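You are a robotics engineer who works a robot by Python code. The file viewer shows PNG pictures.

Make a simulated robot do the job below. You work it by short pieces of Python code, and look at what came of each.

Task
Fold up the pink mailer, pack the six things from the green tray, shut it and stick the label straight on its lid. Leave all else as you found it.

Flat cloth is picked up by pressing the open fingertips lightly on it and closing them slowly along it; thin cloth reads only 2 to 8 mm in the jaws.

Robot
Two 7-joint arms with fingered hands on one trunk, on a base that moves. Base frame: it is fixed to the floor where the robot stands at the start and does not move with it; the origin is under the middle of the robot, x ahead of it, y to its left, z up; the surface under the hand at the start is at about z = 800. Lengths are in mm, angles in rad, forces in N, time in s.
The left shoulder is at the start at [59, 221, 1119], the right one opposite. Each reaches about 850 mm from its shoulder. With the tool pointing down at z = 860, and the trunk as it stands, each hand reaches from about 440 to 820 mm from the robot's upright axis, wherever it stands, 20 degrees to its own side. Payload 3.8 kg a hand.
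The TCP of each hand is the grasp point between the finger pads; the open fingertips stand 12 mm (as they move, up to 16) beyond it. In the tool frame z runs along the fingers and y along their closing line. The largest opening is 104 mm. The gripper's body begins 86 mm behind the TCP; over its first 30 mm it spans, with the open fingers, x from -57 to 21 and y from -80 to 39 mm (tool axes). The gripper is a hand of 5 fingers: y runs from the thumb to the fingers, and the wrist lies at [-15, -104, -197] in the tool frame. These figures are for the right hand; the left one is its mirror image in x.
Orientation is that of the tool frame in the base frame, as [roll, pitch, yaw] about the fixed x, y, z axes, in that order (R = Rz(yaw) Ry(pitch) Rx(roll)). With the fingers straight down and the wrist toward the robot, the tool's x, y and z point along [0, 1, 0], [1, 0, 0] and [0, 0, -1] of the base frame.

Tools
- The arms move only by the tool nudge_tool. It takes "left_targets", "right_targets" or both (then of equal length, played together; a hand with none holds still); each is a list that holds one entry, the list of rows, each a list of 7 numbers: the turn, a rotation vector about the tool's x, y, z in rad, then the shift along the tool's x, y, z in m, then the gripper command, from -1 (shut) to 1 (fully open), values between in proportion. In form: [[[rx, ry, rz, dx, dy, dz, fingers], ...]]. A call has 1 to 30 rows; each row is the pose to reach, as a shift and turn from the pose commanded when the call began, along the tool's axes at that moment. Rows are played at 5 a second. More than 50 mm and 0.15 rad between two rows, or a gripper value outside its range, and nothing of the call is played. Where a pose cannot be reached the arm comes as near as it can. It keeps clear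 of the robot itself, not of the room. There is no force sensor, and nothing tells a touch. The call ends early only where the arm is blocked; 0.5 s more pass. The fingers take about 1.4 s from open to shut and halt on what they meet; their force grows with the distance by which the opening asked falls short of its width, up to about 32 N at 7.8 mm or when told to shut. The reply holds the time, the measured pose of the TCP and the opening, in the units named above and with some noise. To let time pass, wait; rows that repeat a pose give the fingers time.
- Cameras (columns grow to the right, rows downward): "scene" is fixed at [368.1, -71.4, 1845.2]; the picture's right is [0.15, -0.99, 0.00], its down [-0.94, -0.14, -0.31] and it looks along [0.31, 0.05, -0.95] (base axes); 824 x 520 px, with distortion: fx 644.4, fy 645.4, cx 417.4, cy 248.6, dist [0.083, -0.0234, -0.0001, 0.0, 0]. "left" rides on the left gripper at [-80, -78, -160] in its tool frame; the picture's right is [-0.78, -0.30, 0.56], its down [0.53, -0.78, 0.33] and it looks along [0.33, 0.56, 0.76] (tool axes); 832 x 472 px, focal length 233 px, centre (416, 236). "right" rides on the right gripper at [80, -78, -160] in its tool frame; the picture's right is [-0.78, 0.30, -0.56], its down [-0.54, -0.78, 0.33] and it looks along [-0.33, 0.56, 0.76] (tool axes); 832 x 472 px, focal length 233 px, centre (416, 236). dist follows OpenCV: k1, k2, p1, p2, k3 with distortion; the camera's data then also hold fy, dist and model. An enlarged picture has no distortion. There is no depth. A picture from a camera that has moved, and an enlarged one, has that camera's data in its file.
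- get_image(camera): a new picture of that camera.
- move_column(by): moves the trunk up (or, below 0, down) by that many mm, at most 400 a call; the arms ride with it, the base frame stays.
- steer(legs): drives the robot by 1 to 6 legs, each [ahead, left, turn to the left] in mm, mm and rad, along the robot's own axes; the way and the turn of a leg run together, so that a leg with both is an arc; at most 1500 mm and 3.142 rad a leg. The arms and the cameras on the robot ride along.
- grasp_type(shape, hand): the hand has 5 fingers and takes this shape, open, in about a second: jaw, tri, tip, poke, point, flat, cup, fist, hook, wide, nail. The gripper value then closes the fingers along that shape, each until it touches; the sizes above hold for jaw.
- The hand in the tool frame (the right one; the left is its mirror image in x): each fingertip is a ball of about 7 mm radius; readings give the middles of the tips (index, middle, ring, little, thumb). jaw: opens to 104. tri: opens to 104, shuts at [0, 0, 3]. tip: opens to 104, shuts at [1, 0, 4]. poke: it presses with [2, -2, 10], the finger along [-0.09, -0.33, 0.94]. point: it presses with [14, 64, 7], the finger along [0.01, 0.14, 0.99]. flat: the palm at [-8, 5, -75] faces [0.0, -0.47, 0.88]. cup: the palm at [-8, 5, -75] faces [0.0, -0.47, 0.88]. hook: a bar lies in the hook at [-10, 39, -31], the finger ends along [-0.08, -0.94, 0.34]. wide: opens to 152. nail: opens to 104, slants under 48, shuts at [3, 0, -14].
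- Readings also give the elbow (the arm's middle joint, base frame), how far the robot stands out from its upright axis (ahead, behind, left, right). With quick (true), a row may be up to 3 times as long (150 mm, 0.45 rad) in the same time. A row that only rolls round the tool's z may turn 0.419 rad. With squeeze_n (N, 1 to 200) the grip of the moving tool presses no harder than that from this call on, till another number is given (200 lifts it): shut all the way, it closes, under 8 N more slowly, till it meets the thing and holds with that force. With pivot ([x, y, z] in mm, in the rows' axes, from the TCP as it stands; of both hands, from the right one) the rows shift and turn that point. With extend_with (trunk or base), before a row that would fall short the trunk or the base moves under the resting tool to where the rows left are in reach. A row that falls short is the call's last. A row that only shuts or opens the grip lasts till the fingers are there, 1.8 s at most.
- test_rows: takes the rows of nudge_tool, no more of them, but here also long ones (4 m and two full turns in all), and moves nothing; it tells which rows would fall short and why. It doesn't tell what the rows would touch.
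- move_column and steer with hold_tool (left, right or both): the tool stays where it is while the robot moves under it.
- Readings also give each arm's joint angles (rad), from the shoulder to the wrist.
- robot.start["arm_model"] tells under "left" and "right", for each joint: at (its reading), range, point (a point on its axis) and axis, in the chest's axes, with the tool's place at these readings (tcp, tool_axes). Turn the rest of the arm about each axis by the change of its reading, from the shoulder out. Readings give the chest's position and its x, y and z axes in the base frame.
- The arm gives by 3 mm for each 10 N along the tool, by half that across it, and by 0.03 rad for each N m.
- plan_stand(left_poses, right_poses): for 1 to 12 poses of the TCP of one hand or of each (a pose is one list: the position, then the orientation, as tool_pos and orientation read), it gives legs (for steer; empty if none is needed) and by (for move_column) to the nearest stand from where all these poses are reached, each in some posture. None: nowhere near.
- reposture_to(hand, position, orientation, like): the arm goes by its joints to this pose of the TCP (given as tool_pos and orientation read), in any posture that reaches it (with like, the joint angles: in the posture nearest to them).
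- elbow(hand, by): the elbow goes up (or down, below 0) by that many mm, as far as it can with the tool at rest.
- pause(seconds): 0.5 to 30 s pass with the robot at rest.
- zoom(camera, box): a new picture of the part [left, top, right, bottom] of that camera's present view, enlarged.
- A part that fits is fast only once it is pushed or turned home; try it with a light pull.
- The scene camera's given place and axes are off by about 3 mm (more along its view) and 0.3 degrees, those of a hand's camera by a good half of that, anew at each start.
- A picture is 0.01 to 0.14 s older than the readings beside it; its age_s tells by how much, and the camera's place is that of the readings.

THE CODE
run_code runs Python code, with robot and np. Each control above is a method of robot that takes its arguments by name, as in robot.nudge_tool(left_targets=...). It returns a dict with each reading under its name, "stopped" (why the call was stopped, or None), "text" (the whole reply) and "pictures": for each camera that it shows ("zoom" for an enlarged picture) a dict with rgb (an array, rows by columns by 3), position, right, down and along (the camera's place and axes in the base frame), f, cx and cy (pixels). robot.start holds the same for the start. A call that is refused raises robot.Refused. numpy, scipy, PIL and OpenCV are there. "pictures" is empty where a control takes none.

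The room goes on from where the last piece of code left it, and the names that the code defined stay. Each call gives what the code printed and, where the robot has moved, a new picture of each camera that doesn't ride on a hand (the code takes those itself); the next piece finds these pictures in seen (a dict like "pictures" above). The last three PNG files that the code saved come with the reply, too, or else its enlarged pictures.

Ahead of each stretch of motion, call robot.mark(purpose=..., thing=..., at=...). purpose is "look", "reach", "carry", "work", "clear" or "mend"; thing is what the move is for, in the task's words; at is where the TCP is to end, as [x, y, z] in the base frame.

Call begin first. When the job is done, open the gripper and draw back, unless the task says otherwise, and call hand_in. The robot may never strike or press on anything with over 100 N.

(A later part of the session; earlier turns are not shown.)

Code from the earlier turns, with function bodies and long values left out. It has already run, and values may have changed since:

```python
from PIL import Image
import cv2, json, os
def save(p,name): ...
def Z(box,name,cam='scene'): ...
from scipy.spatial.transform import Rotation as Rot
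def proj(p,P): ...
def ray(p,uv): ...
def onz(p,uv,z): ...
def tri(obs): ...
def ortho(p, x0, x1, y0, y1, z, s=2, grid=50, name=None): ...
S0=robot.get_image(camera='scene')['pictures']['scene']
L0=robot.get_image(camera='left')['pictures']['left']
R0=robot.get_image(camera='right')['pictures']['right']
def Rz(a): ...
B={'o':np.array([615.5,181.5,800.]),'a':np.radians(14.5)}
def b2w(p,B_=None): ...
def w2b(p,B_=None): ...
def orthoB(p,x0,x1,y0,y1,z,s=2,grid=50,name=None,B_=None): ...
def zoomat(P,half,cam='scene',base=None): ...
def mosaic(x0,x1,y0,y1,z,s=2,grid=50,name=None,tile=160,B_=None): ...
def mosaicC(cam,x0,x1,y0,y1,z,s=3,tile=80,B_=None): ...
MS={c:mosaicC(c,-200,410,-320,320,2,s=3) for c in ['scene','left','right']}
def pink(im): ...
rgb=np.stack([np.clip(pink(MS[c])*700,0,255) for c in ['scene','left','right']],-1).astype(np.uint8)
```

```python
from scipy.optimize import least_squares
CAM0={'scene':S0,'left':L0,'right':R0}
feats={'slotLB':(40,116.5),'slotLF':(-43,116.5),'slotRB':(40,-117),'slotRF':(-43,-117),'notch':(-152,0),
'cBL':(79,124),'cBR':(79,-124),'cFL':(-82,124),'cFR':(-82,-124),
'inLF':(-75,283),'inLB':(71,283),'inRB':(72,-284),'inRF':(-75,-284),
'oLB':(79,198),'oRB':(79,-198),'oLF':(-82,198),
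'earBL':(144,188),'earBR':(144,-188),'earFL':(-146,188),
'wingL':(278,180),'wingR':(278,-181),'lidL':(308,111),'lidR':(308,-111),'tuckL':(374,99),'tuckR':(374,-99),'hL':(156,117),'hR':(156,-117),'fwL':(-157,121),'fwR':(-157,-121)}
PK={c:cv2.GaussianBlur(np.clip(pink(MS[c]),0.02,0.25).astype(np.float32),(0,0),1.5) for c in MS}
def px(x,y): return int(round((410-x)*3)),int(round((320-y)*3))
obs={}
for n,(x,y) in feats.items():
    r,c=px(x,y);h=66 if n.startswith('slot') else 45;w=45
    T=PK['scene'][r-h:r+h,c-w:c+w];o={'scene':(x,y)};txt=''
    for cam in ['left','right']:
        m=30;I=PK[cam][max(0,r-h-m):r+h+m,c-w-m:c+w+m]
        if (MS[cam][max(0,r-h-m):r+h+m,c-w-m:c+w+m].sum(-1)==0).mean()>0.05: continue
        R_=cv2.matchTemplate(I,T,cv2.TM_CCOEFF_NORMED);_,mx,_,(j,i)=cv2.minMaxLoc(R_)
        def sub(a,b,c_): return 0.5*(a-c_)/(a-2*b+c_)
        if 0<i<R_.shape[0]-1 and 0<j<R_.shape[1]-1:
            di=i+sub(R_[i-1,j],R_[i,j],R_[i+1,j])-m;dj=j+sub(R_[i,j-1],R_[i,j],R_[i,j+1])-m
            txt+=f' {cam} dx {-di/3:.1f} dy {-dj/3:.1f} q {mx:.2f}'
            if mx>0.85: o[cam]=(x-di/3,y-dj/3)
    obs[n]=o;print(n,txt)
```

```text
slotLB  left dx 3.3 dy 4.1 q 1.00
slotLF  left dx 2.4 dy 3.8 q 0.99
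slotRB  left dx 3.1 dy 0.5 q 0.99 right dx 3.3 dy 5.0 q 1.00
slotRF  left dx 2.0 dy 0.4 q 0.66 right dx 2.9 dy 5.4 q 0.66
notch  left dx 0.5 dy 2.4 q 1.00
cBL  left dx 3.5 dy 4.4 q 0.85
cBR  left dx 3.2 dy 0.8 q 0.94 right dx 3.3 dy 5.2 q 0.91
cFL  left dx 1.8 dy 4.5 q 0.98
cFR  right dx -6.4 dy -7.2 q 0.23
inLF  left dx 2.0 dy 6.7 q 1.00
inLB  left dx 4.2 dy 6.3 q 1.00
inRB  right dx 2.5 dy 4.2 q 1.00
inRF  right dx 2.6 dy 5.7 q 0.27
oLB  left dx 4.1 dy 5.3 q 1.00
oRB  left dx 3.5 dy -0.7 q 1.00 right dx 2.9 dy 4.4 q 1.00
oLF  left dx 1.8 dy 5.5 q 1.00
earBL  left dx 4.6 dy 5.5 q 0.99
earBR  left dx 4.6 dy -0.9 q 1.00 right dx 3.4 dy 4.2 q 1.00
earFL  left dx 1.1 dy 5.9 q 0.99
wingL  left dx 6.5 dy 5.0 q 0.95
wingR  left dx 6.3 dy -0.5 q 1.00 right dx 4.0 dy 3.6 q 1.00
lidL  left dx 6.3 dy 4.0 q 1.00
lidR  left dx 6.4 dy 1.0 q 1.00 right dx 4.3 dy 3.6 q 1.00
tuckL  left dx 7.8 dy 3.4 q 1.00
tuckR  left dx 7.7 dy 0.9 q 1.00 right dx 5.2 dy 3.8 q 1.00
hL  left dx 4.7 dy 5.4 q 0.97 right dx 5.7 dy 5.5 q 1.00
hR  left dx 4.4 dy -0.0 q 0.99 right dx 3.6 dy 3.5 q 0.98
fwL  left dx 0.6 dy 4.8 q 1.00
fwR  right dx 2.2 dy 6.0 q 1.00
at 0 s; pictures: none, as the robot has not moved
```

```python
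def adj(p,d):
    q=dict(p);R_=Rot.from_rotvec(d[3:]).as_matrix()
    q['position']=p['position']+d[:3]
    for k in ['right','down','along']: q[k]=R_@p[k]
    return q
for n in ['slotRF','cBL','cFR']: obs.pop(n,None)
names=[n for n in obs if len(obs[n])>1]
UV={n:{c:proj(CAM0[c],b2w([*obs[n][c],2])) for c in obs[n]} for n in names}
flat=['slotLB','slotLF','slotRB','cBR','cFL']
def res(v,sz):
    cams={c:adj(CAM0[c],v[6*i:6*i+6]) for i,c in enumerate(['scene','left','right'])}
    z0=v[18];out=[]
    for i,n in enumerate(names):
        P=v[19+3*i:22+3*i]
        for c in UV[n]:
            d=np.linalg.norm(P-cams[c]['position'])
            out+=list((proj(cams[c],P)-UV[n][c])*d/cams[c]['f']/0.25)
        out.append((P[2]-z0)/(0.1 if n in flat else sz))
    out+=list(v[0:3]/np.array([3,3,5]))+list(v[3:6]/0.005)
    for k in (6,12): out+=list(v[k:k+3]/1.8)+list(v[k+3:k+6]/0.003)
    return np.array(out)
v0=np.concatenate([np.zeros(18),[802]]+[b2w([*obs[n]['scene'],2]) for n in names])
for sz in (0.3,5):
    sol=least_squares(res,v0,args=(sz,),x_scale='jac');v=sol.x
    print(sz,'cost',sol.cost,'z0',v[18], 'sd',np.sqrt(np.linalg.inv(sol.jac.T@sol.jac)[18,18]))
    for i,c in enumerate(['scene','left','right']): print(c,v[6*i:6*i+3],np.degrees(v[6*i+3:6*i+6])*10)
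    print({n:round(v[21+3*i]-v[18],1) for i,n in enumerate(names)})
```

```text
0.3 cost 25.25062538145093 z0 805.0759839791432 sd 2.2875154008485565
scene [-1.5  0.9  0.5] [ 3.1 -0.9 -1.4]
left [ 1.6  0.  -1.6] [ 2.  -0.4 -0.3]
right [-1.  -0.4  1.6] [ 0.3 -0.1  1.7]
{'slotLB': np.float64(0.0), 'slotLF': np.float64(0.0), 'slotRB': np.float64(0.0), 'notch': np.float64(0.1), 'cBR': np.float64(-0.0), 'cFL': np.float64(0.0), 'inLF': np.float64(-0.0), 'inLB': np.float64(0.1), 'inRB': np.float64(0.0), 'oLB': np.float64(0.1), 'oRB': np.float64(-0.1), 'oLF': np.float64(0.0), 'earBL': np.float64(-0.1), 'earBR': np.float64(0.2), 'earFL': np.float64(-0.1), 'wingL': np.float64(0.1), 'wingR': np.float64(0.0), 'lidL': np.float64(-0.1), 'lidR': np.float64(-0.2), 'tuckL': np.float64(0.2), 'tuckR': np.float64(0.1), 'hL': np.float64(-0.5), 'hR': np.float64(0.0), 'fwL': np.float64(-0.1), 'fwR': np.float64(0.1)}
5 cost 15.781976341483537 z0 804.9252987544523 sd 2.350275694579519
scene [-0.8  1.   1.4] [ 2.5 -0.3 -1.2]
left [ 1.5  0.  -1.6] [ 0.9 -0.  -0.5]
right [-1.2 -0.4  1.5] [-1.3 -0.3  1.7]
{'slotLB': np.float64(-0.0), 'slotLF': np.float64(0.0), 'slotRB': np.float64(0.0), 'notch': np.float64(0.2), 'cBR': np.float64(-0.0), 'cFL': np.float64(-0.0), 'inLF': np.float64(-0.5), 'inLB': np.float64(0.4), 'inRB': np.float64(0.6), 'oLB': np.float64(0.0), 'oRB': np.float64(-0.0), 'oLF': np.float64(-0.3), 'earBL': np.float64(-1.0), 'earBR': np.float64(0.3), 'earFL': np.float64(-2.0), 'wingL': np.float64(-0.3), 'wingR': np.float64(-0.0), 'lidL': np.float64(-0.8), 'lidR': np.float64(-0.6), 'tuckL': np.float64(-0.0), 'tuckR': np.float64(-0.1), 'hL': np.float64(-1.9), 'hR': np.float64(-0.1), 'fwL': np.float64(-1.0), 'fwR': np.float64(0.9)}
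at 0 s; pictures: none, as the robot has not moved
```

```python
sol=least_squares(res,v0,args=(0.3,),x_scale='jac');v=sol.x
DS=v[0:6].copy()
AM=robot.start['arm_model']
def fk(h,q,full=False):
    m=AM[h];R_=np.eye(3);t=np.zeros(3);pts=[];axs=[]
    for i in range(7):
        a=np.array(m['axis'][i]);a=a/np.linalg.norm(a);p=np.array(m['point'][i])
        pts.append(R_@p+t);axs.append(R_@a)
        Ri=Rot.from_rotvec(a*(q[i]-m['at'][i])).as_matrix()
        t=R_@(p-Ri@p)+t;R_=R_@Ri
    P=R_@np.array(m['tcp'])+t;T=R_@np.array(m['tool_axes']).T
    return (P,T,np.array(pts),np.array(axs)) if full else (P,T)
def ik(h,P,T,q0,chest,it=60,center=0.0):
    cp,cR=chest;Pc=cR.T@(P-cp);Tc=cR.T@T
    q=np.array(q0,float);rg=np.array(AM[h]['range']);lo=rg[:,0]+0.05;hi=rg[:,1]-0.05
    for k in range(it):
        p,t,pts,axs=fk(h,q,True)
        e=np.r_[(Pc-p)/300,Rot.from_matrix(Tc@t.T).as_rotvec()]
        if np.linalg.norm(e)<1e-3 and (k>8 or not center): break
        J=np.vstack([np.cross(axs,p-pts).T/300,axs.T])
        w=np.ones(7)
        for _ in range(3):
            Jw=J*w;dq=w*(Jw.T@np.linalg.solve(Jw@Jw.T+1e-3*np.eye(6),e))
            bad=((q<=lo+1e-6)&(dq<0))|((q>=hi-1e-6)&(dq>0))
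            if not bad.any(): break
            w[bad]=0
        if center and k<8:
            g=-((q-(lo+hi)/2)/((hi-lo)/2))**3;dq+=center*(g-np.linalg.pinv(J)@J@g)
        n=np.abs(dq).max();q=np.clip(q+dq*min(1,0.4/max(n,1e-9)),lo,hi)
    p,t,pts,axs=fk(h,q,True)
    return q,np.linalg.norm(Pc-p),np.linalg.norm(Rot.from_matrix(Tc@t.T).as_rotvec()),pts@cR.T+cp
def chest_of(r): return np.array(r['chest position']),np.array(r['chest axes']).T
ST=robot.start
def pose(r,h): return np.array(r[h+'_tool_pos'],float),Rot.from_euler('xyz',r[h+'_orientation']).as_matrix()
cp,cR=chest_of(ST)
for h in ['left','right']:
    p,t=fk(h,ST[h+'_joint angles']);print(h,cR@p+cp,pose(ST,h)[0])
print(w2b([0,0,0]))
mosaic(-260,430,-900,-250,10,s=1.6,name='o1.png')
Z([465,225,575,340],'z1.png');
```

```text
left [470.8 380.6 987.6] [470.9 381.3 987.8]
right [594.2 -48.5 951.7] [594.5 -46.9 952.7]
[-641.3  -21.6 -800. ]
at 0 s; pictures: o1.png, z1.png
```

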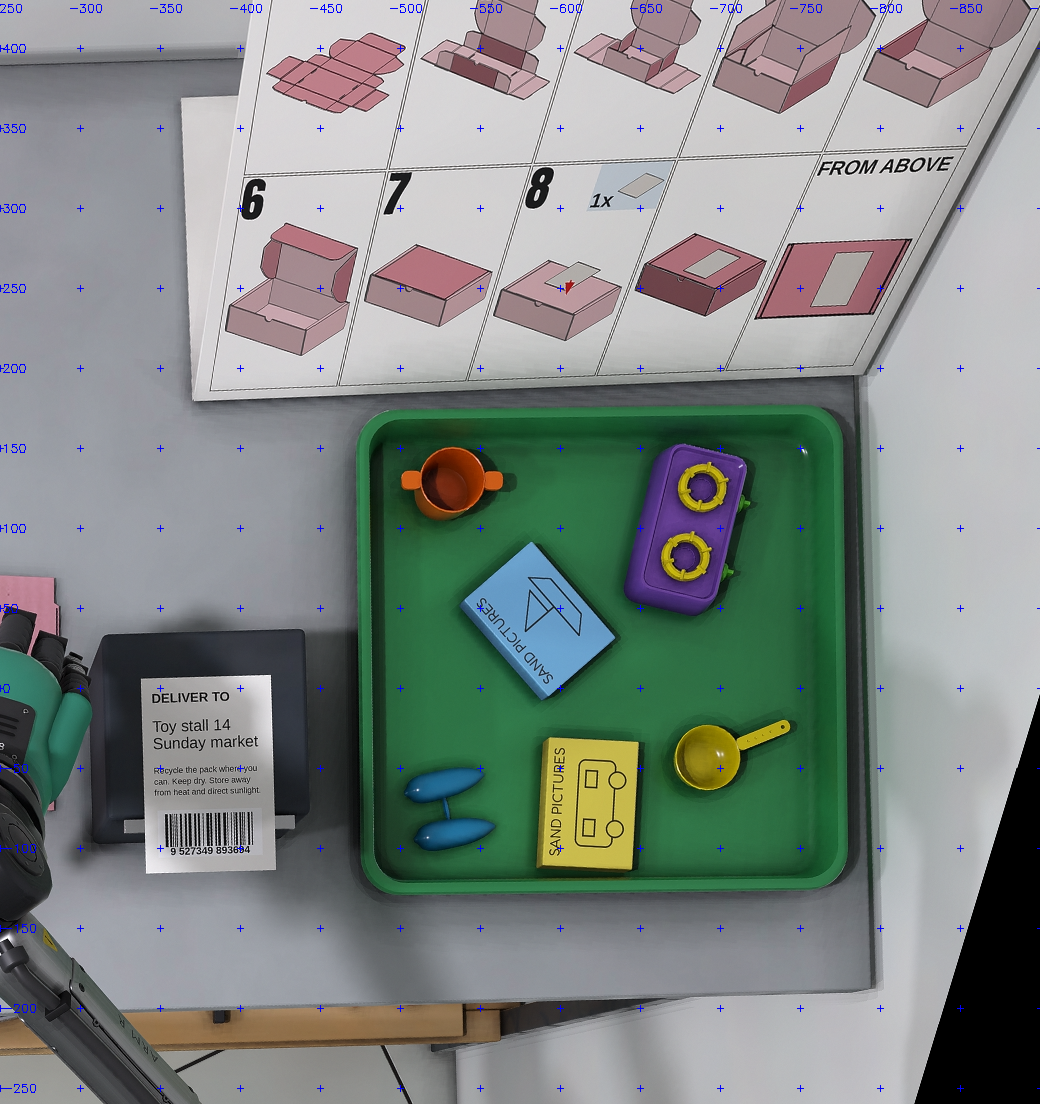

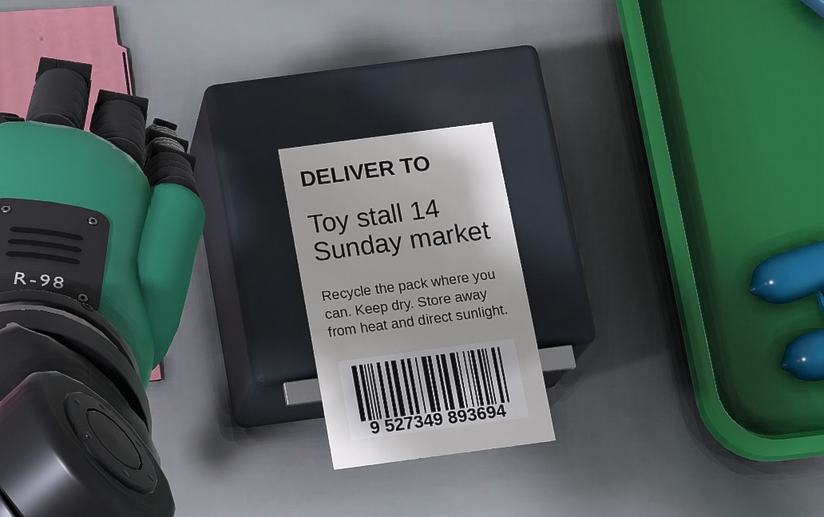

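```python
robot.mark(purpose='reach',thing='pink mailer',at=[587.,103.,953.])
r=robot.steer(legs=[[0,0,0.257]]);print(r['text'])
r=robot.grasp_type(shape='nail',hand='right')
r=robot.grasp_type(shape='nail',hand='left');print(r['text'])
LAST=r
Z([340,170,520,390],'z1.png','right')
Z([340,170,520,390],'z2.png','left');
```

```text
clock: 1.4
left_tool_pos: [357.3, 489.0, 986.7]
left_orientation: [-3.139, -0.002, 1.832]
left_opening: 103.6
left_shape: jaw
left_fingertips: [[-6.0, 57.2, 3.1], [11.3, 58.6, 4.2], [28.6, 60.0, -0.1], [43.1, 56.7, -18.1], [0.2, -59.2, 2.1]]
left_joint angles: [0.497, 0.796, 0.3, 2.107, 0.873, -1.826, 0.195]
left_elbow: [32.7, 461.2, 940.0]
right_tool_pos: [586.7, 106.3, 951.3]
right_orientation: [-3.14, -0.001, 1.831]
right_opening: 103.8
right_shape: jaw
right_fingertips: [[6.2, 58.5, 3.0], [-11.1, 59.3, 4.1], [-27.5, 59.1, 0.9], [-43.0, 56.9, -18.7], [0.3, -58.8, 1.9]]
right_joint angles: [1.323, 0.405, -0.97, 1.676, 0.639, -1.644, 0.922]
right_elbow: [390.6, -222.0, 1020.3]
trunk travel left (down, up): [-200.0, 256.0]
robot x, y, heading: [-2.7, -0.4, 0.256]
stands out: [670.0, 352.0, 508.0, 390.0]
chest position: [20.0, 5.2, 1126.2]
chest axes: [[0.9519, 0.2535, -0.1724], [-0.2573, 0.9663, 0.0004], [0.1667, 0.044, 0.985]]
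clock: 3.3
left_tool_pos: [357.4, 489.2, 986.7]
left_orientation: [-3.139, -0.002, 1.832]
left_opening: 101.6
left_shape: nail
left_fingertips: [[-0.2, 55.8, 2.9], [8.8, -2.8, -43.0], [24.9, -7.4, -51.5], [35.7, -9.1, -55.1], [0.2, -59.2, 2.1]]
left_joint angles: [0.497, 0.796, 0.3, 2.107, 0.873, -1.826, 0.195]
left_elbow: [32.1, 458.3, 943.1]
right_tool_pos: [586.4, 106.2, 951.5]
right_orientation: [-3.14, -0.001, 1.831]
right_opening: 97.9
right_shape: nail
right_fingertips: [[0.3, 58.2, 2.1], [-8.4, -2.9, -46.6], [-24.6, -6.7, -54.8], [-37.5, -8.2, -61.8], [-0.2, -60.2, 2.2]]
right_joint angles: [1.323, 0.407, -0.97, 1.676, 0.639, -1.644, 0.922]
right_elbow: [390.6, -222.0, 1020.3]
trunk travel left (down, up): [-200.0, 256.0]
robot x, y, heading: [-2.7, -0.4, 0.256]
stands out: [661.0, 352.0, 509.0, 389.0]
chest position: [19.6, 5.7, 1126.2]
chest axes: [[0.9522, 0.2525, -0.1721], [-0.2563, 0.9666, -0.0001], [0.1664, 0.0442, 0.9851]]
at 4 s; pictures: scene, z1.png, z2.png
```

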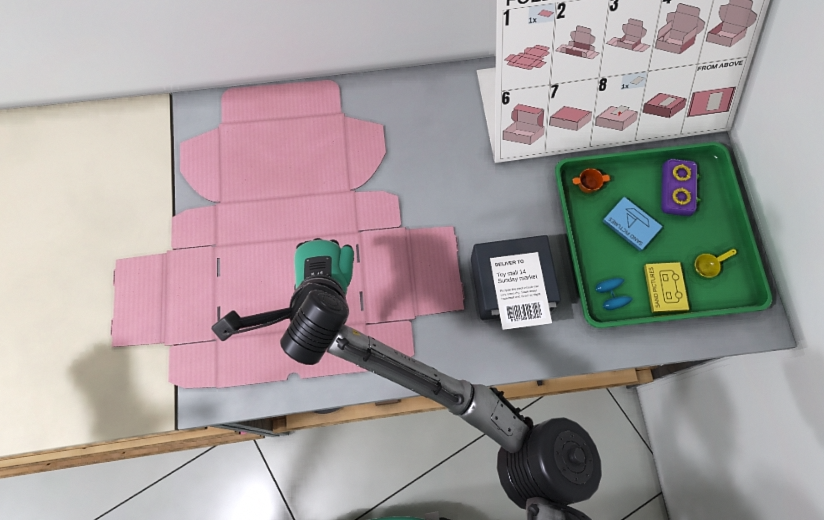

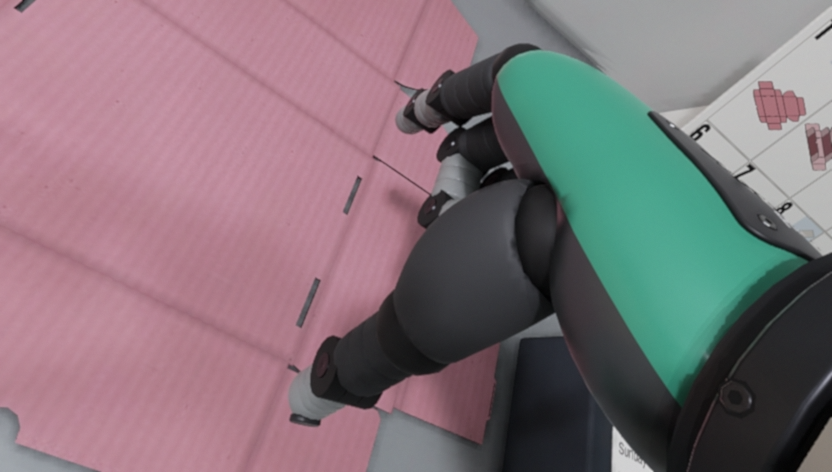

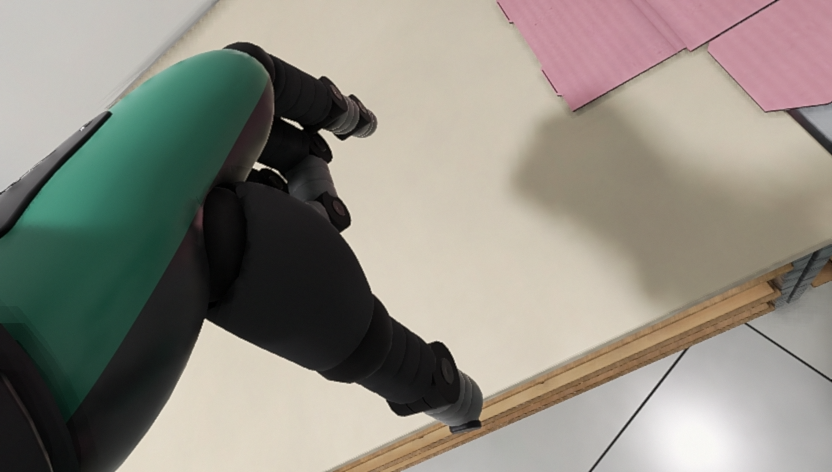

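```python
from scipy.spatial.transform import Slerp
from scipy.ndimage import gaussian_filter1d
RD=np.array([[0,1,0],[1,0,0],[0,0,-1.]]).T
def RB(yaw=0,pitch=0,roll=0):
    # box-frame tool orientation; pitch>0: fingers forward; roll>0: fingers to the left
    return Rot.from_euler('z',yaw,degrees=True).as_matrix()@Rot.from_euler('y',-pitch,degrees=True).as_matrix()@Rot.from_euler('x',roll,degrees=True).as_matrix()@RD
def G(op): return float(np.clip(op/52-1,-1,1))
def WP(p,R_,g,at=(0,0,0)):
    Rw=Rz(B['a'])@R_; return (b2w(p)-Rw@np.array(at,float),Rw,g)
CMD={h:(*pose(LAST,h),1.0) for h in ['left','right']}
def sync(h): CMD[h]=(*pose(LAST,h),CMD[h][2])
def ang(A,B_): return np.linalg.norm(Rot.from_matrix(A.T@B_).as_rotvec())
def path(start,wps,v=40,w=0.125,n=None,smooth=0.0,ease=True):
    W=[start]+list(wps)
    d=[max(np.linalg.norm(b[0]-a[0])/v,ang(a[1],b[1])/w,abs(b[2]-a[2])/0.3,1e-4) for a,b in zip(W,W[1:])]
    s=np.r_[0,np.cumsum(d)];T=s[-1]
    N=n or int(np.ceil(T+(1.6 if ease and T>1.5 else 0)))
    u=np.arange(1,N+1)/N
    if ease and N>2:
        a=min(0.35,1.6/N);vv=1/(1-a)
        u=np.where(u<a,0.5*vv*u*u/a,np.where(u>1-a,1-0.5*vv*(1-u)**2/a,vv*(u-a/2)))
    ss=np.linspace(0,T,400)
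    Pp=np.stack([np.interp(ss,s,[x[0][k] for x in W]) for k in range(3)],-1)
    if smooth:
        ext=np.vstack([2*Pp[0]-Pp[:0:-1],Pp,2*Pp[-1]-Pp[-2::-1]])
        Pp=gaussian_filter1d(ext,smooth/T*400,axis=0)[399:799]
    sl=Slerp(s,Rot.from_matrix([x[1] for x in W]))
    out=[]
    for t in np.clip(u*T,0,T):
        out.append((np.array([np.interp(t,ss,Pp[:,k]) for k in range(3)]),sl(t).as_matrix(),float(np.interp(t,s,[x[2] for x in W]))))
    out[-1]=W[-1]
    return out
def rows_of(h,ps,start=None):
    P0,R0_,_=start or CMD[h]
    return [[*map(float,Rot.from_matrix(R0_.T@R_).as_rotvec()),*map(float,R0_.T@(P-P0)/1000),float(np.clip(g,-1,1))] for P,R_,g in ps]
def both(Lw,Rw,**k):
    n=max(len(path(CMD['left'],Lw,**k)),len(path(CMD['right'],Rw,**k)))
    return path(CMD['left'],Lw,n=n,**k),path(CMD['right'],Rw,n=n,**k)
def test(L=None,R=None):
    kw={}
    for h,ps in (('left',L),('right',R)):
        if ps:
            idx=np.unique(np.linspace(0,len(ps)-1,min(30,len(ps))).round().astype(int))
            kw[h+'_targets']=[rows_of(h,[ps[i] for i in idx])]
    print(robot.test_rows(**kw)['text'])
def tipw(h,i,r=None):
    r=r or LAST;P,T=pose(r,h);return P+T@np.array(r[h+'_fingertips'][i])
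def report(hs=('left','right')):
    for h in hs:
        P,T=pose(LAST,h);ft=LAST[h+'_fingertips']
        print(h,'tcpB',w2b(P),'err',(P-CMD[h][0])@Rz(B['a']),'rot',np.degrees(Rot.from_matrix(T@CMD[h][1].T).as_rotvec())@Rz(B['a']),'open',LAST[h+'_opening'],'\n   index',ft[0],w2b(tipw(h,0)),'thumb',ft[4],w2b(tipw(h,4)),'\n   q',LAST[h+'_joint angles'],'elbowB',w2b(LAST[h+'_elbow']))
def play(L=None,R=None,quiet=False,**kw):
    global LAST
    N=max(len(L or []),len(R or []))
    if L: L=L+[L[-1]]*(N-len(L))
    if R: R=R+[R[-1]]*(N-len(R))
    k=int(np.ceil(N/30));cuts=np.linspace(0,N,k+1).round().astype(int)
    for a,b in zip(cuts,cuts[1:]):
        args={}
        if L: args['left_targets']=[rows_of('left',L[a:b])]
        if R: args['right_targets']=[rows_of('right',R[a:b])]
        r=robot.nudge_tool(**args,**kw);LAST=r
        if L: CMD['left']=L[b-1]
        if R: CMD['right']=R[b-1]
        extra=[l for l in r['text'].split('\n') if not l.startswith(('left_','right_','trunk travel','robot x','stands out','chest','clock'))]
        if extra: print('NOTE',extra)
        if r['stopped']:
            print('STOPPED',r['stopped']);report();raise RuntimeError('stopped')
    if not quiet: report([h for h,p in (('left',L),('right',R)) if p])
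    return r
def mark(purpose,thing,wp): robot.mark(purpose=purpose,thing=thing,at=[float(x) for x in wp[0]])
Lp,Rp=both([WP([-40,170,120],RB(-55),G(70)),WP([25,70,35],RB(-80),G(60))],[WP([-150,-70,45],RB(0,10),G(36))],smooth=1.0)
print(len(Lp));test(Lp,Rp)
```

```text
14
every row is in reach
left fingertips at the last pose, as now bent (base frame): [[645.0, 204.0, 834.0], [629.0, 261.0, 884.0], [641.0, 272.0, 892.0], [651.0, 278.0, 899.0], [597.0, 309.0, 835.0]]
right fingertips at the last pose, as now bent (base frame): [[543.0, 91.0, 854.0], [479.0, 65.0, 891.0], [478.0, 48.0, 898.0], [479.0, 36.0, 905.0], [431.0, 62.0, 833.0]]
at 6 s; pictures: scene
```

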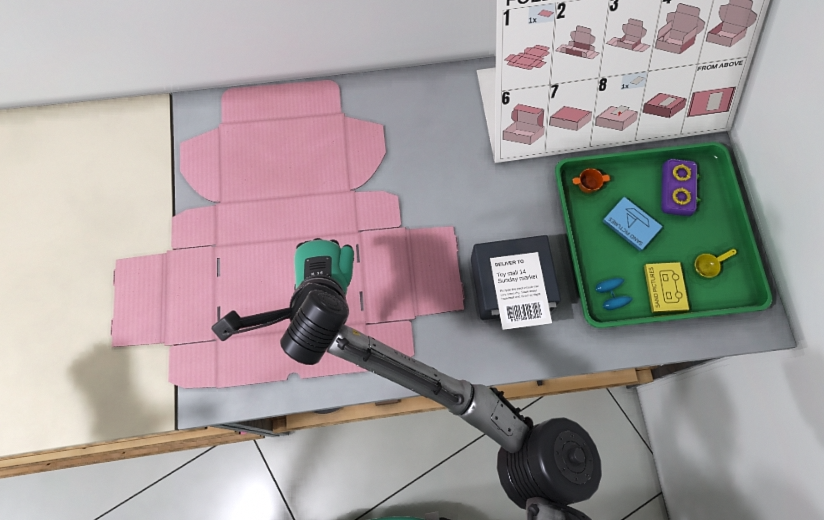

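```python
L1=robot.get_image(camera='left')['pictures']['left'];R1=robot.get_image(camera='right')['pictures']['right']
MS1={'right':mosaicC('right',-200,410,-320,320,2,s=3),'scene':mosaicC('scene',-200,410,-320,320,2,s=3)}
mark('reach','pink mailer',Rp[-1])
play(Lp,Rp)
L2=robot.get_image(camera='left')['pictures']['left'];R2=robot.get_image(camera='right')['pictures']['right']
Z([340,190,500,330],'z1.png','right')
save(R2,'right.png');save(L2,'left.png')
```

```text
NOTE ["left joints allow a turn about the tool's z of: [0.0, -2.618]", "right joints allow a turn about the tool's z of: [0.524, -4.189]"]
left tcpB [23.8 67.1 34.9] err [-1.2 -2.9 -0.1] rot [-0.1  0.  -0.3] open 25.3 
   index [-1.1, 25.5, -3.4] [27.  41.8 38.3] thumb [-1.3, -27.2, -3.4] [17.9 93.7 38.3] 
   q [1.34, 0.112, -0.552, 0.578, 1.157, -1.435, -1.229] elbowB [-305.4  218.5  229.8]
right tcpB [-149.6  -69.2   45.1] err [0.4 0.8 0.1] rot [ 0.2 -0.1  0.1] open 31.8 
   index [2.4, 18.2, -16.1] [-134.5  -66.9   64.2] thumb [1.4, -22.1, -15.8] [-174.1  -67.9   56.8] 
   q [1.0, 0.635, -1.161, 2.155, 0.243, -1.564, 1.237] elbowB [-388.5 -393.1  159.3]
at 29 s; pictures: scene, z1.png, right.png, left.png
```

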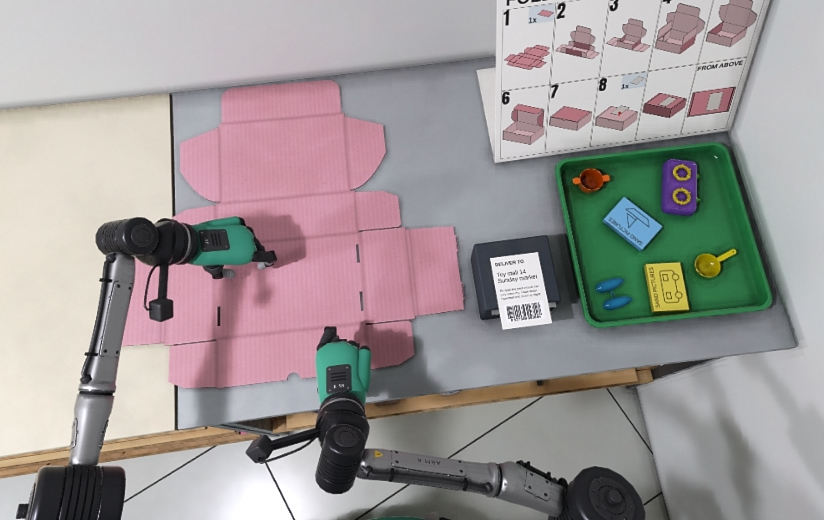

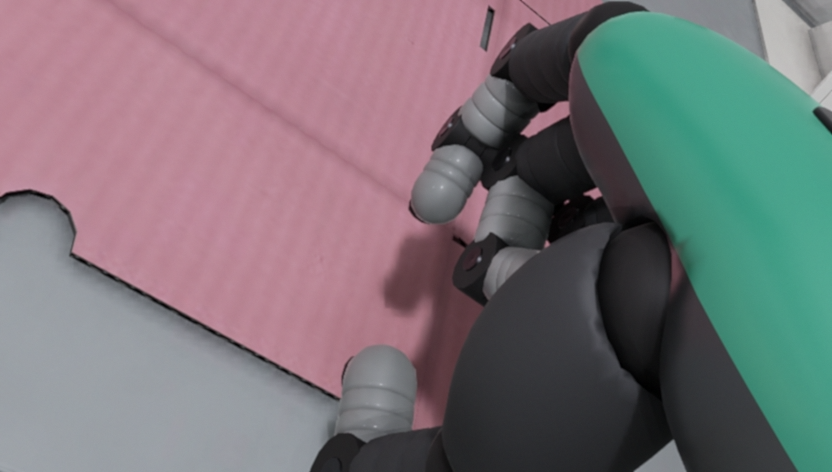

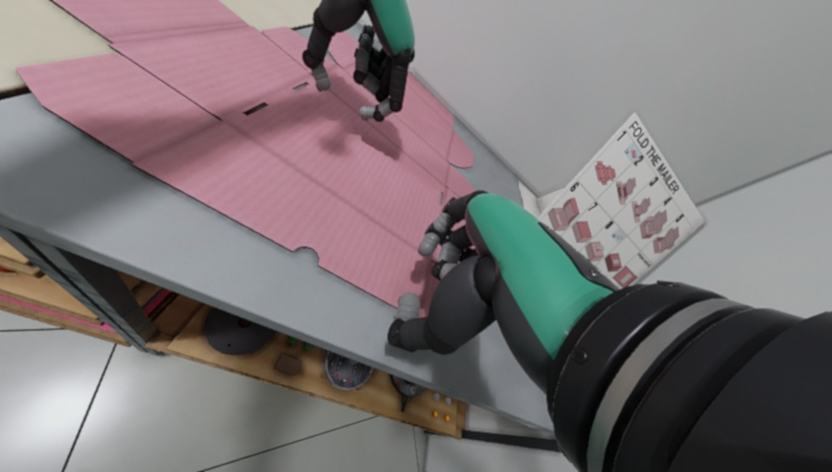

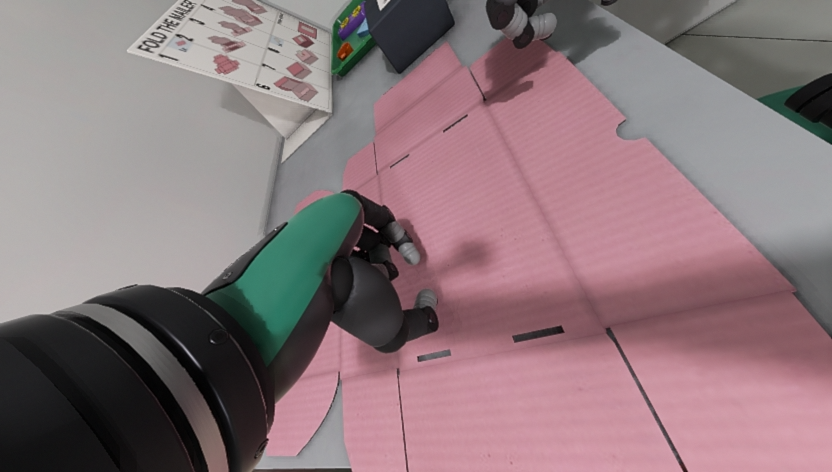

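```python
zA=Z([290,30,430,130],'z1.png','right')
zB=Z([460,0,600,80],'z2.png','left')
zC=Z([345,205,485,345],'z3.png','left')
r=robot.test_rows(left_targets=[[[0,0,0,0,0,0.001,0.15]]],right_targets=[[[0,0,0,0,0,0.001,-0.3]]]);print(r['text']);print(r.keys())
```

```text
every row is in reach
left fingertips at the last pose, as now bent (base frame): [[632.0, 230.0, 841.0], [628.0, 262.0, 884.0], [642.0, 272.0, 892.0], [651.0, 277.0, 898.0], [609.0, 280.0, 840.0]]
right fingertips at the last pose, as now bent (base frame): [[508.0, 84.0, 862.0], [478.0, 65.0, 890.0], [478.0, 48.0, 897.0], [479.0, 37.0, 904.0], [461.0, 71.0, 856.0]]
dict_keys(['stopped', 'text', 'every row is in reach', 'left fingertips at the last pose, as now bent (base frame)', 'right fingertips at the last pose, as now bent (base frame)', 'pictures'])
at 29 s; pictures: scene, z1.png, z2.png, z3.png
```

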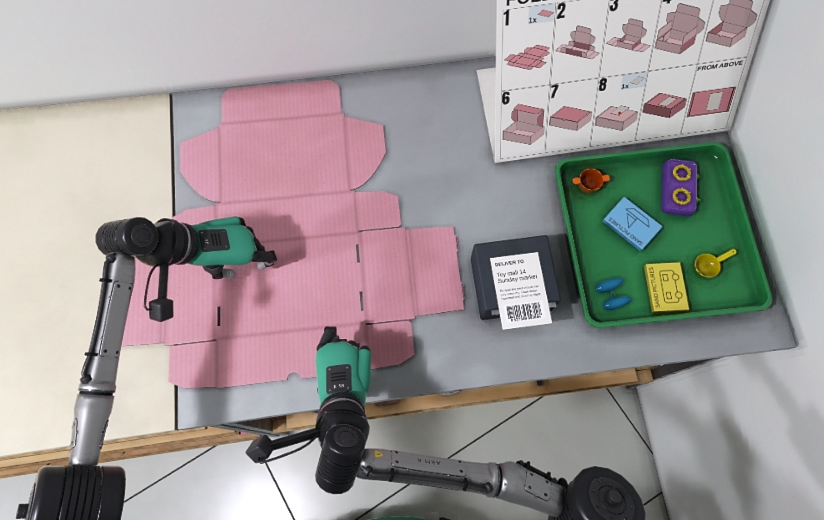

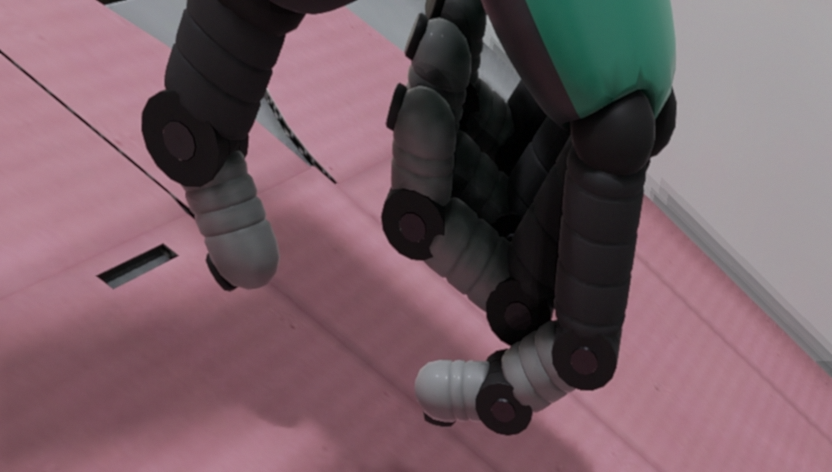

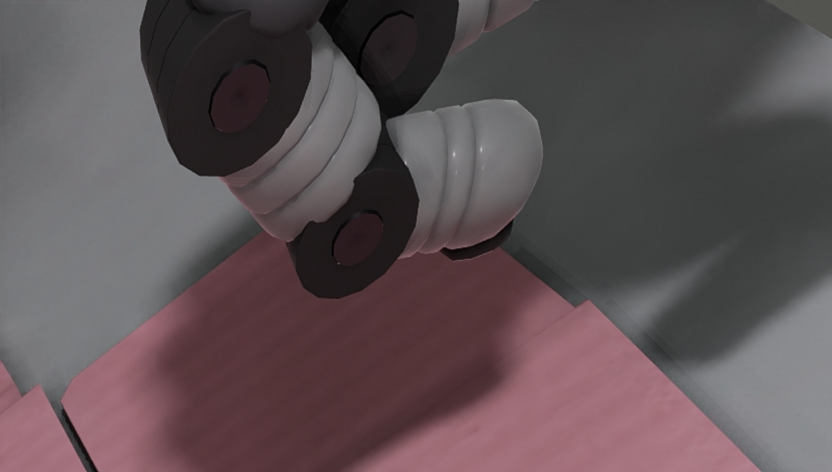

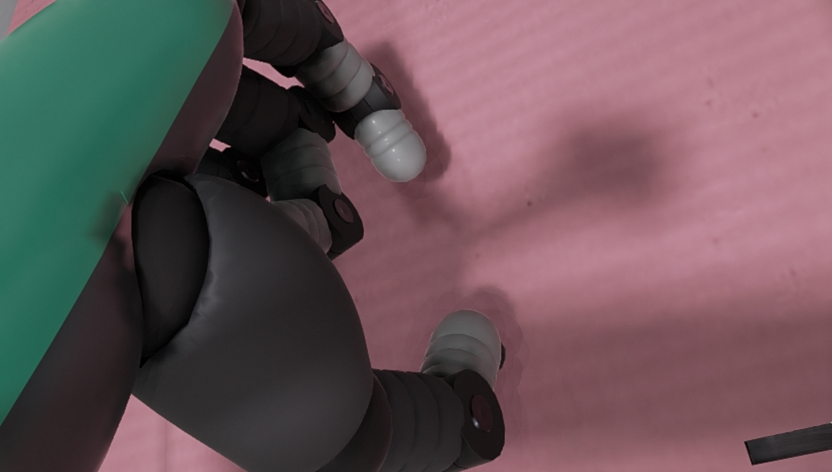

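```python
PL,TL=pose(LAST,'left');PR,TR=pose(LAST,'right')
def intool(X,h): P,T=pose(LAST,h);return T.T@(X-P)
# left hand joints from both cameras
for n,a,b in [('thumb ball',(242,254),(466,345)),('index ball',(445,388),(399,154)),('thumb IP disc',(178,141),(481,412)),('index DIP disc',(502,409),(387,85)),('index PIP disc',(584,361),(328,14)),('mid DIP',(412,227),(344,208))]:
    X,e=tri([(zA,a),(zC,b)]);print(n,intool(X,'left'),e)
zD=Z([370,270,450,360],'z1.png','right')
zE=Z([280,230,400,310],'z2.png','right')
zF=Z([500,315,580,355],'z3.png','left')
for z_ in (zD,zE,zF): print(z_['f'],w2b(z_['position']))
```

```text
thumb ball [ -3.9 -26.4  -6. ] [1. 1.]
index ball [-4.7 24.2 -8.5] [0.5 0.5]
thumb IP disc [ -9.9 -44.  -21.4] [0.8 0.8]
index DIP disc [-12.4  37.4 -17.1] [0.8 0.8]
index PIP disc [-15.1  46.6 -40. ] [0.6 0.6]
mid DIP [ -1.6   2.4 -34.6] [1.1 1.1]
1220.3 [-254.4   10.6  189. ]
1372.9 [-254.4   10.6  189. ]
2420.0 [-69.2 129.9 195.6]
at 29 s; pictures: z1.png, z2.png, z3.png
```

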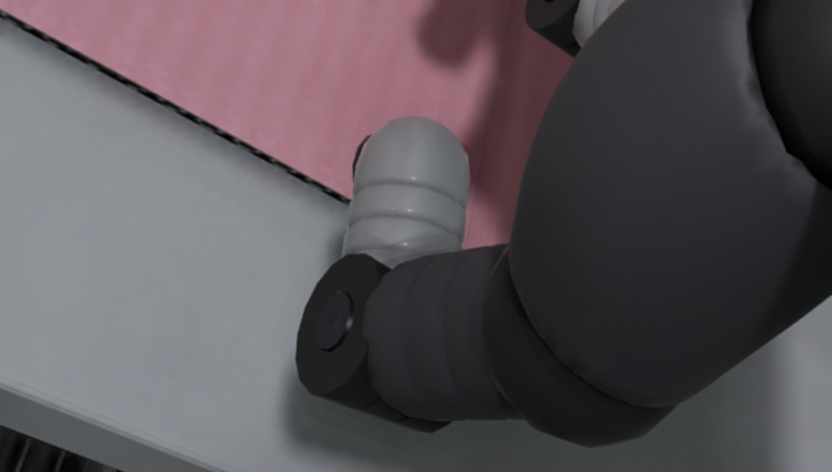

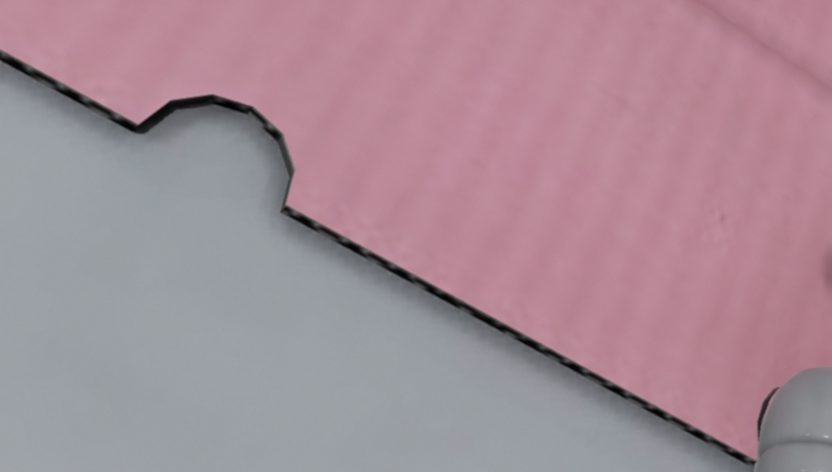

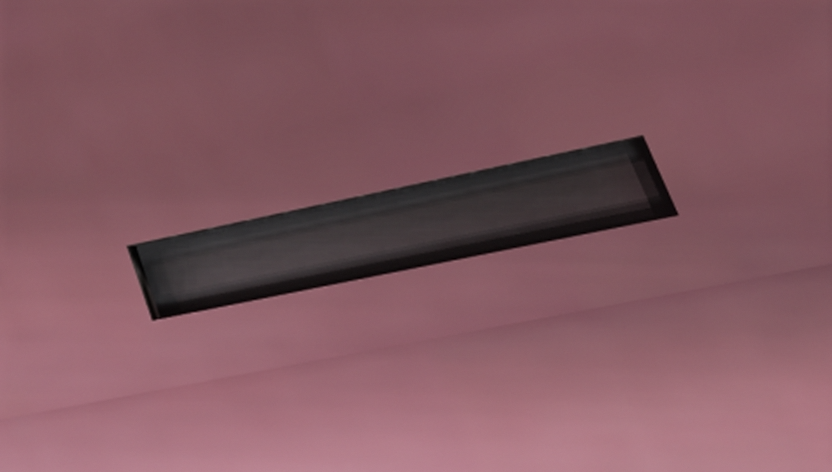

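```python
def on_toolx(p,uv,h,x):
    P,T=pose(LAST,h);o=T.T@(p['position']-P);d=T.T@ray(p,uv);return o+d*(x-o[0])/d[0]
print('thumb ball',on_toolx(zD,(413,168),'right',2),'IP',on_toolx(zD,(335,320),'right',9.5))
MS2={c:mosaicC(c,-200,410,-320,320,2,s=3) for c in ['scene','left','right']}
views={'S':('scene',S0,MS2['scene']),'L0':('left',L0,MS['left']),'R0':('right',R0,MS['right']),'R1':('right',R1,MS1['right']),'L2':('left',L2,MS2['left']),'R2':('right',R2,MS2['right'])}
def pk(im): return cv2.GaussianBlur(np.clip(pink(im),0.02,0.25).astype(np.float32),(0,0),1.5)
PKv={k:pk(v_[2]) for k,v_ in views.items()};PKs=[pk(MS2['scene']),pk(MS['scene']),pk(MS1['scene'])]
OBS={}
for n,(x,y) in feats.items():
    r,c=px(x,y);h=66 if n.startswith('slot') else 45;w=45;o={'S':(x,y)};txt=''
    for k in list(views)[1:]:
        m=30;I=PKv[k][max(0,r-h-m):r+h+m,c-w-m:c+w+m]
        if (views[k][2][max(0,r-h-m):r+h+m,c-w-m:c+w+m].sum(-1)==0).mean()>0.05: continue
        best=None
        for Ps in PKs:
            R_=cv2.matchTemplate(I,Ps[r-h:r+h,c-w:c+w],cv2.TM_CCOEFF_NORMED);_,mx,_,(j,i)=cv2.minMaxLoc(R_)
            if 0<i<R_.shape[0]-1 and 0<j<R_.shape[1]-1 and mx>0.96 and (best is None or mx>best[0]):
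                best=(mx,i+sub(R_[i-1,j],R_[i,j],R_[i+1,j])-m,j+sub(R_[i,j-1],R_[i,j],R_[i,j+1])-m)
        if best: o[k]=(x-best[1]/3,y-best[2]/3);txt+=f' {k}({-best[1]/3:.1f},{-best[2]/3:.1f})'
    if len(o)>1: OBS[n]=o
    print(n,txt)
def adjc(p,d):
    # correction in the camera's own axes
    C=np.stack([p['right'],p['down'],p['along']],1);q=dict(p)
    q['position']=p['position']+C@d[:3];C2=C@Rot.from_rotvec(d[3:]).as_matrix()
    q['right'],q['down'],q['along']=C2.T;return q
names=list(OBS);vk=list(views)
UV={n:{k:proj(views[k][1],b2w([*OBS[n][k],2])) for k in OBS[n]} for n in names}
ci={'scene':0,'left':1,'right':2}
def res2(v):
    cams={}
    for i,k in enumerate(vk):
        j=ci[views[k][0]];cams[k]=adjc(views[k][1],v[6*j:6*j+6]+v[19+6*i:25+6*i])
    out=[];o=19+6*len(vk)
    for i,n in enumerate(names):
        P=np.r_[v[o+2*i:o+2*i+2],v[18]]
        for k in UV[n]:
            d=(P-cams[k]['position'])@cams[k]['along']
            out+=list((proj(cams[k],P)-UV[n][k])*d/cams[k]['f']/0.35)
    out+=list(v[0:3]/np.array([3,3,5]))+list(v[3:6]/0.005)
    for k in (6,12): out+=list(v[k:k+3]/1.8)+list(v[k+3:k+6]/0.003)
    for i,k in enumerate(vk):
        s_=0.01 if k=='S' else 1
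        out+=list(v[19+6*i:22+6*i]/(0.5*s_))+list(v[22+6*i:25+6*i]/(0.0012*s_))
    return np.array(out)
v0=np.concatenate([np.zeros(18),[803],np.zeros(6*len(vk))]+[b2w([*OBS[n]['S'],2])[:2] for n in names])
sol=least_squares(res2,v0,x_scale='jac',loss='soft_l1');v=sol.x
print('cost',sol.cost,len(sol.fun),'z0',v[18],'sd',np.sqrt(np.linalg.inv(sol.jac.T@sol.jac)[18,18]))
DC={c:v[6*j:6*j+6].copy() for c,j in ci.items()}
for c in DC: print(c,DC[c][:3],np.degrees(DC[c][3:]).round(2).tolist())
o=19+6*len(vk)
for i,n in enumerate(names): print(n,OBS[n]['S'],w2b(np.r_[v[o+2*i:o+2*i+2],v[18]])[:2],end='; ')
```

```text
thumb ball [  2.  -22.9 -13.2] IP [  9.5 -46.9 -20.6]
slotLB  L0(3.3,4.1) R1(3.3,7.0) R2(4.3,7.7)
slotLF  L0(2.4,3.8) R1(2.5,7.1) R2(4.6,7.8)
slotRB  L0(3.1,0.4) R0(3.3,5.0) R1(1.7,6.1) L2(1.5,0.9)
slotRF  L0(2.0,0.4) R0(2.9,5.4) R1(1.6,6.4) L2(0.2,0.6)
notch  L0(0.6,2.4) R1(1.7,7.2) L2(-2.0,2.9) R2(3.3,8.0)
cBL 
cBR 
cFL  L0(1.8,4.5) R1(2.8,7.2) L2(-0.1,5.6)
cFR 
inLF  L0(2.0,6.7)
inLB  L0(4.2,6.3) R1(4.4,8.3)
inRB  R0(2.5,4.2) L2(1.5,-2.1)
inRF  R0(1.8,4.7) R1(0.6,5.3) L2(-0.7,-3.0)
oLB  L0(4.1,5.3) R1(3.9,7.2) R2(5.2,8.0)
oRB  L0(3.5,-0.7) R0(2.9,4.4) L2(1.8,-0.1)
oLF  L0(1.8,5.5) R1(3.3,8.0) R2(4.9,9.0)
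earBL  L0(4.6,5.5) R1(4.6,6.8) R2(6.4,7.0)
earBR  L0(4.6,-1.0) R0(3.4,4.2) L2(3.1,-0.4)
earFL  L0(1.1,5.9)
wingL  R1(5.2,6.5)
wingR  L0(6.3,-0.5) R0(4.0,3.6) R1(2.4,4.9) L2(4.8,0.3) R2(2.6,6.8)
lidL  L0(6.3,4.0) R1(4.5,5.8)
lidR  L0(6.4,1.0) R0(4.4,3.6) R1(2.6,5.1) R2(2.5,6.9)
tuckL  L0(7.8,3.4) R1(5.3,5.4)
tuckR  L0(7.7,0.9) R0(5.2,3.8) R1(3.9,5.0) R2(3.9,6.5)
hL  L0(4.7,5.4) R0(5.7,5.5) R1(4.0,6.8) L2(4.4,5.1)
hR  L0(4.4,-0.0) R0(3.6,3.6) R1(2.0,4.7)
fwL  L0(0.6,4.8) R1(2.3,7.7) R2(3.7,8.5)
fwR  R0(2.2,6.0) R1(1.1,7.2) L2(-2.4,0.9)
cost 26.725598003655428 258 z0 804.432672448582 sd 1.8236023490607451
scene [-1.2  0.9 -5.3] [0.07, -0.17, 0.22]
left [0.3 0.7 0.6] [0.01, -0.12, 0.11]
right [ 1.8  1.6 -2.5] [0.05, -0.0, -0.08]
slotLB (40, 116.5) [ 41.5 122.2]; slotLF (-43, 116.5) [-41.9 122.1]; slotRB (40, -117) [  40.5 -112.2]; slotRF (-43, -117) [ -42.7 -112. ]; notch (-152, 0) [-151.7    5.7]; cFL (-82, 124) [-81. 130.]; inLF (-75, 283) [-73.4 289.8]; inLB (71, 283) [ 73.3 289.7]; inRB (72, -284) [  72.1 -279.8]; inRF (-75, -284) [ -75.4 -279.6]; oLB (79, 198) [ 81. 204.]; oRB (79, -198) [  79.4 -193.5]; oLF (-82, 198) [-80.7 204.4]; earBL (144, 188) [146.5 193.6]; earBR (144, -188) [ 144.7 -183.8]; earFL (-146, 188) [-144.9  194.7]; wingL (278, 180) [281.  185.5]; wingR (278, -181) [ 279.3 -176.9]; lidL (308, 111) [310.7 116.1]; lidR (308, -111) [ 309.5 -106.7]; tuckL (374, 99) [377.2 103.8]; tuckR (374, -99) [376.2 -94.7]; hL (156, 117) [158.2 122.6]; hR (156, -117) [ 156.9 -113.1]; fwL (-157, 121) [-156.3  127.2]; fwR (-157, -121) [-157.2 -115.5];
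at 29 s; pictures: 171_zoom.png, 172_zoom.png, 173_zoom.png
```

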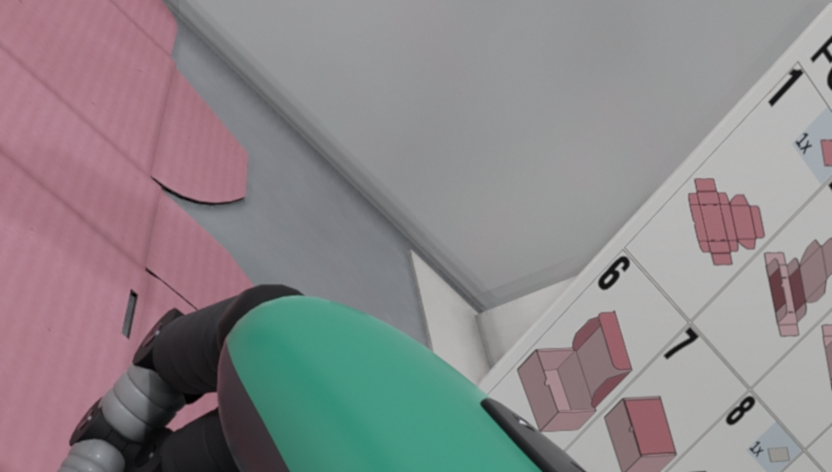

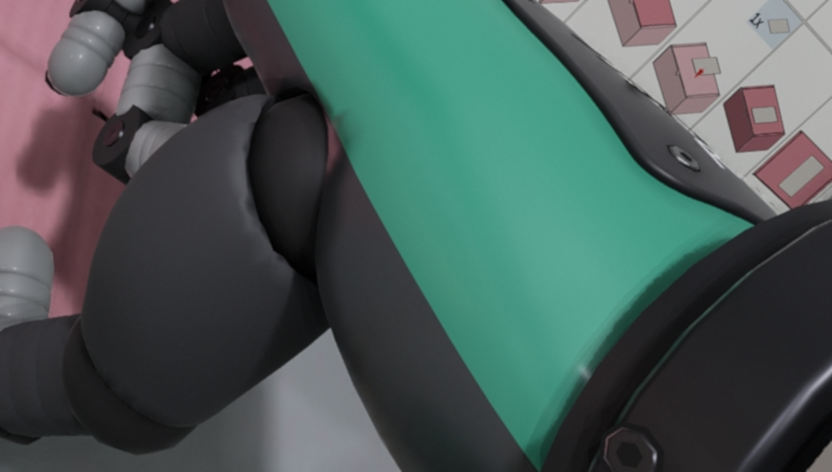

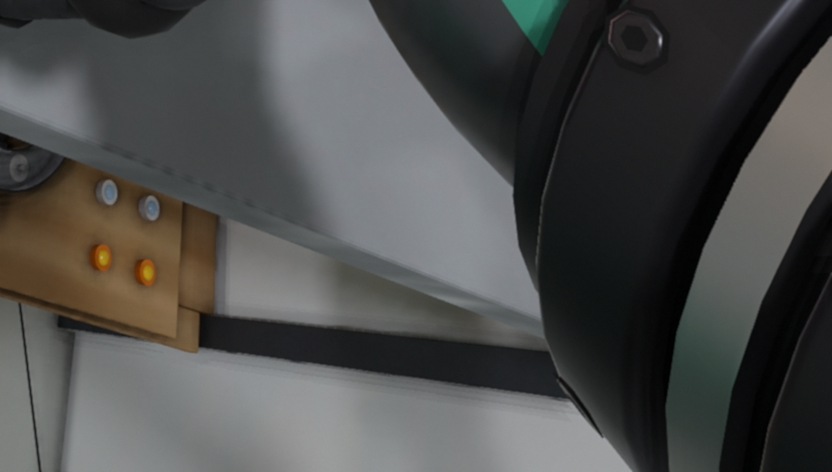

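```python
B={'o':b2w([-0.7,5.2,0]),'a':np.radians(14.3)}
S0c=adjc(S0,DC['scene'])
def cam(c): return adjc(robot.get_image(camera=c)['pictures'][c],DC[c])
def Z(box,name=None,c='scene'):
    p=adjc(robot.zoom(camera=c,box=[float(b) for b in box])['pictures']['zoom'],DC[c])
    if name: save(p,name)
    return p
def ZB(pB,half,c='scene',name=None):
    base=S0c if c=='scene' else cam(c)
    u,v_=proj(base,b2w(pB));H,W=base['rgb'].shape[:2];hw=half;hh=half*H/W
    u=np.clip(u,hw,W-hw);v_=np.clip(v_,hh,H-hh)
    return Z([u-hw,v_-hh,u+hw,v_+hh],name,c)
def zoomat(P,half,cam='scene',base=None): return ZB(w2b(P),half,cam)
TH60=np.array([1.4,-27.5,-7.])
Lp,Rp=both([WP([25,62,26],RB(-80),G(82)),WP([25,62,10],RB(-80),G(82))],[WP([-174,-70,28],RB(0,25),G(60),TH60),WP([-172,-70,15],RB(0,25),G(60),TH60)],v=8,w=0.06)
mark('reach','pink mailer',Rp[-1])
print(len(Lp))
play(Lp,Rp)
ZB([-160,-70,3],60,'right','z1.png');ZB([-160,-70,10],60,'left','z2.png');ZB([25,62,10],80,'right','z3.png');
```

```text
8
NOTE ["left joints allow a turn about the tool's z of: [0.0, -2.618]", "right joints allow a turn about the tool's z of: [1.396, -4.887]"]
left tcpB [25.2 59.4 14.3] err [ 0.2 -2.6  4.3] rot [-0.2  0.  -0. ] open 83.0 
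   index [-0.4, 48.0, 4.2] [33.2 12.1 10.2] thumb [0.0, -49.5, 3.0] [ 16.7 108.2  11.2] 
   q [1.342, 0.086, -0.55, 0.499, 1.152, -1.389, -1.281] elbowB [-303.7  204.1  226.3]
right tcpB [-145.2  -71.8   19.6] err [-1.  -0.4 -0.7] rot [-0.2  0.1 -0.1] open 59.8 
   index [-0.2, 36.3, -5.0] [-114.3  -72.    39.4] thumb [0.5, -38.0, -5.8] [-182.1  -71.3    8.9] 
   q [0.918, 0.663, -1.319, 2.161, -0.18, -1.459, 1.393] elbowB [-403.8 -405.1  142.4]
at 31 s; pictures: scene, z1.png, z2.png, z3.png
```

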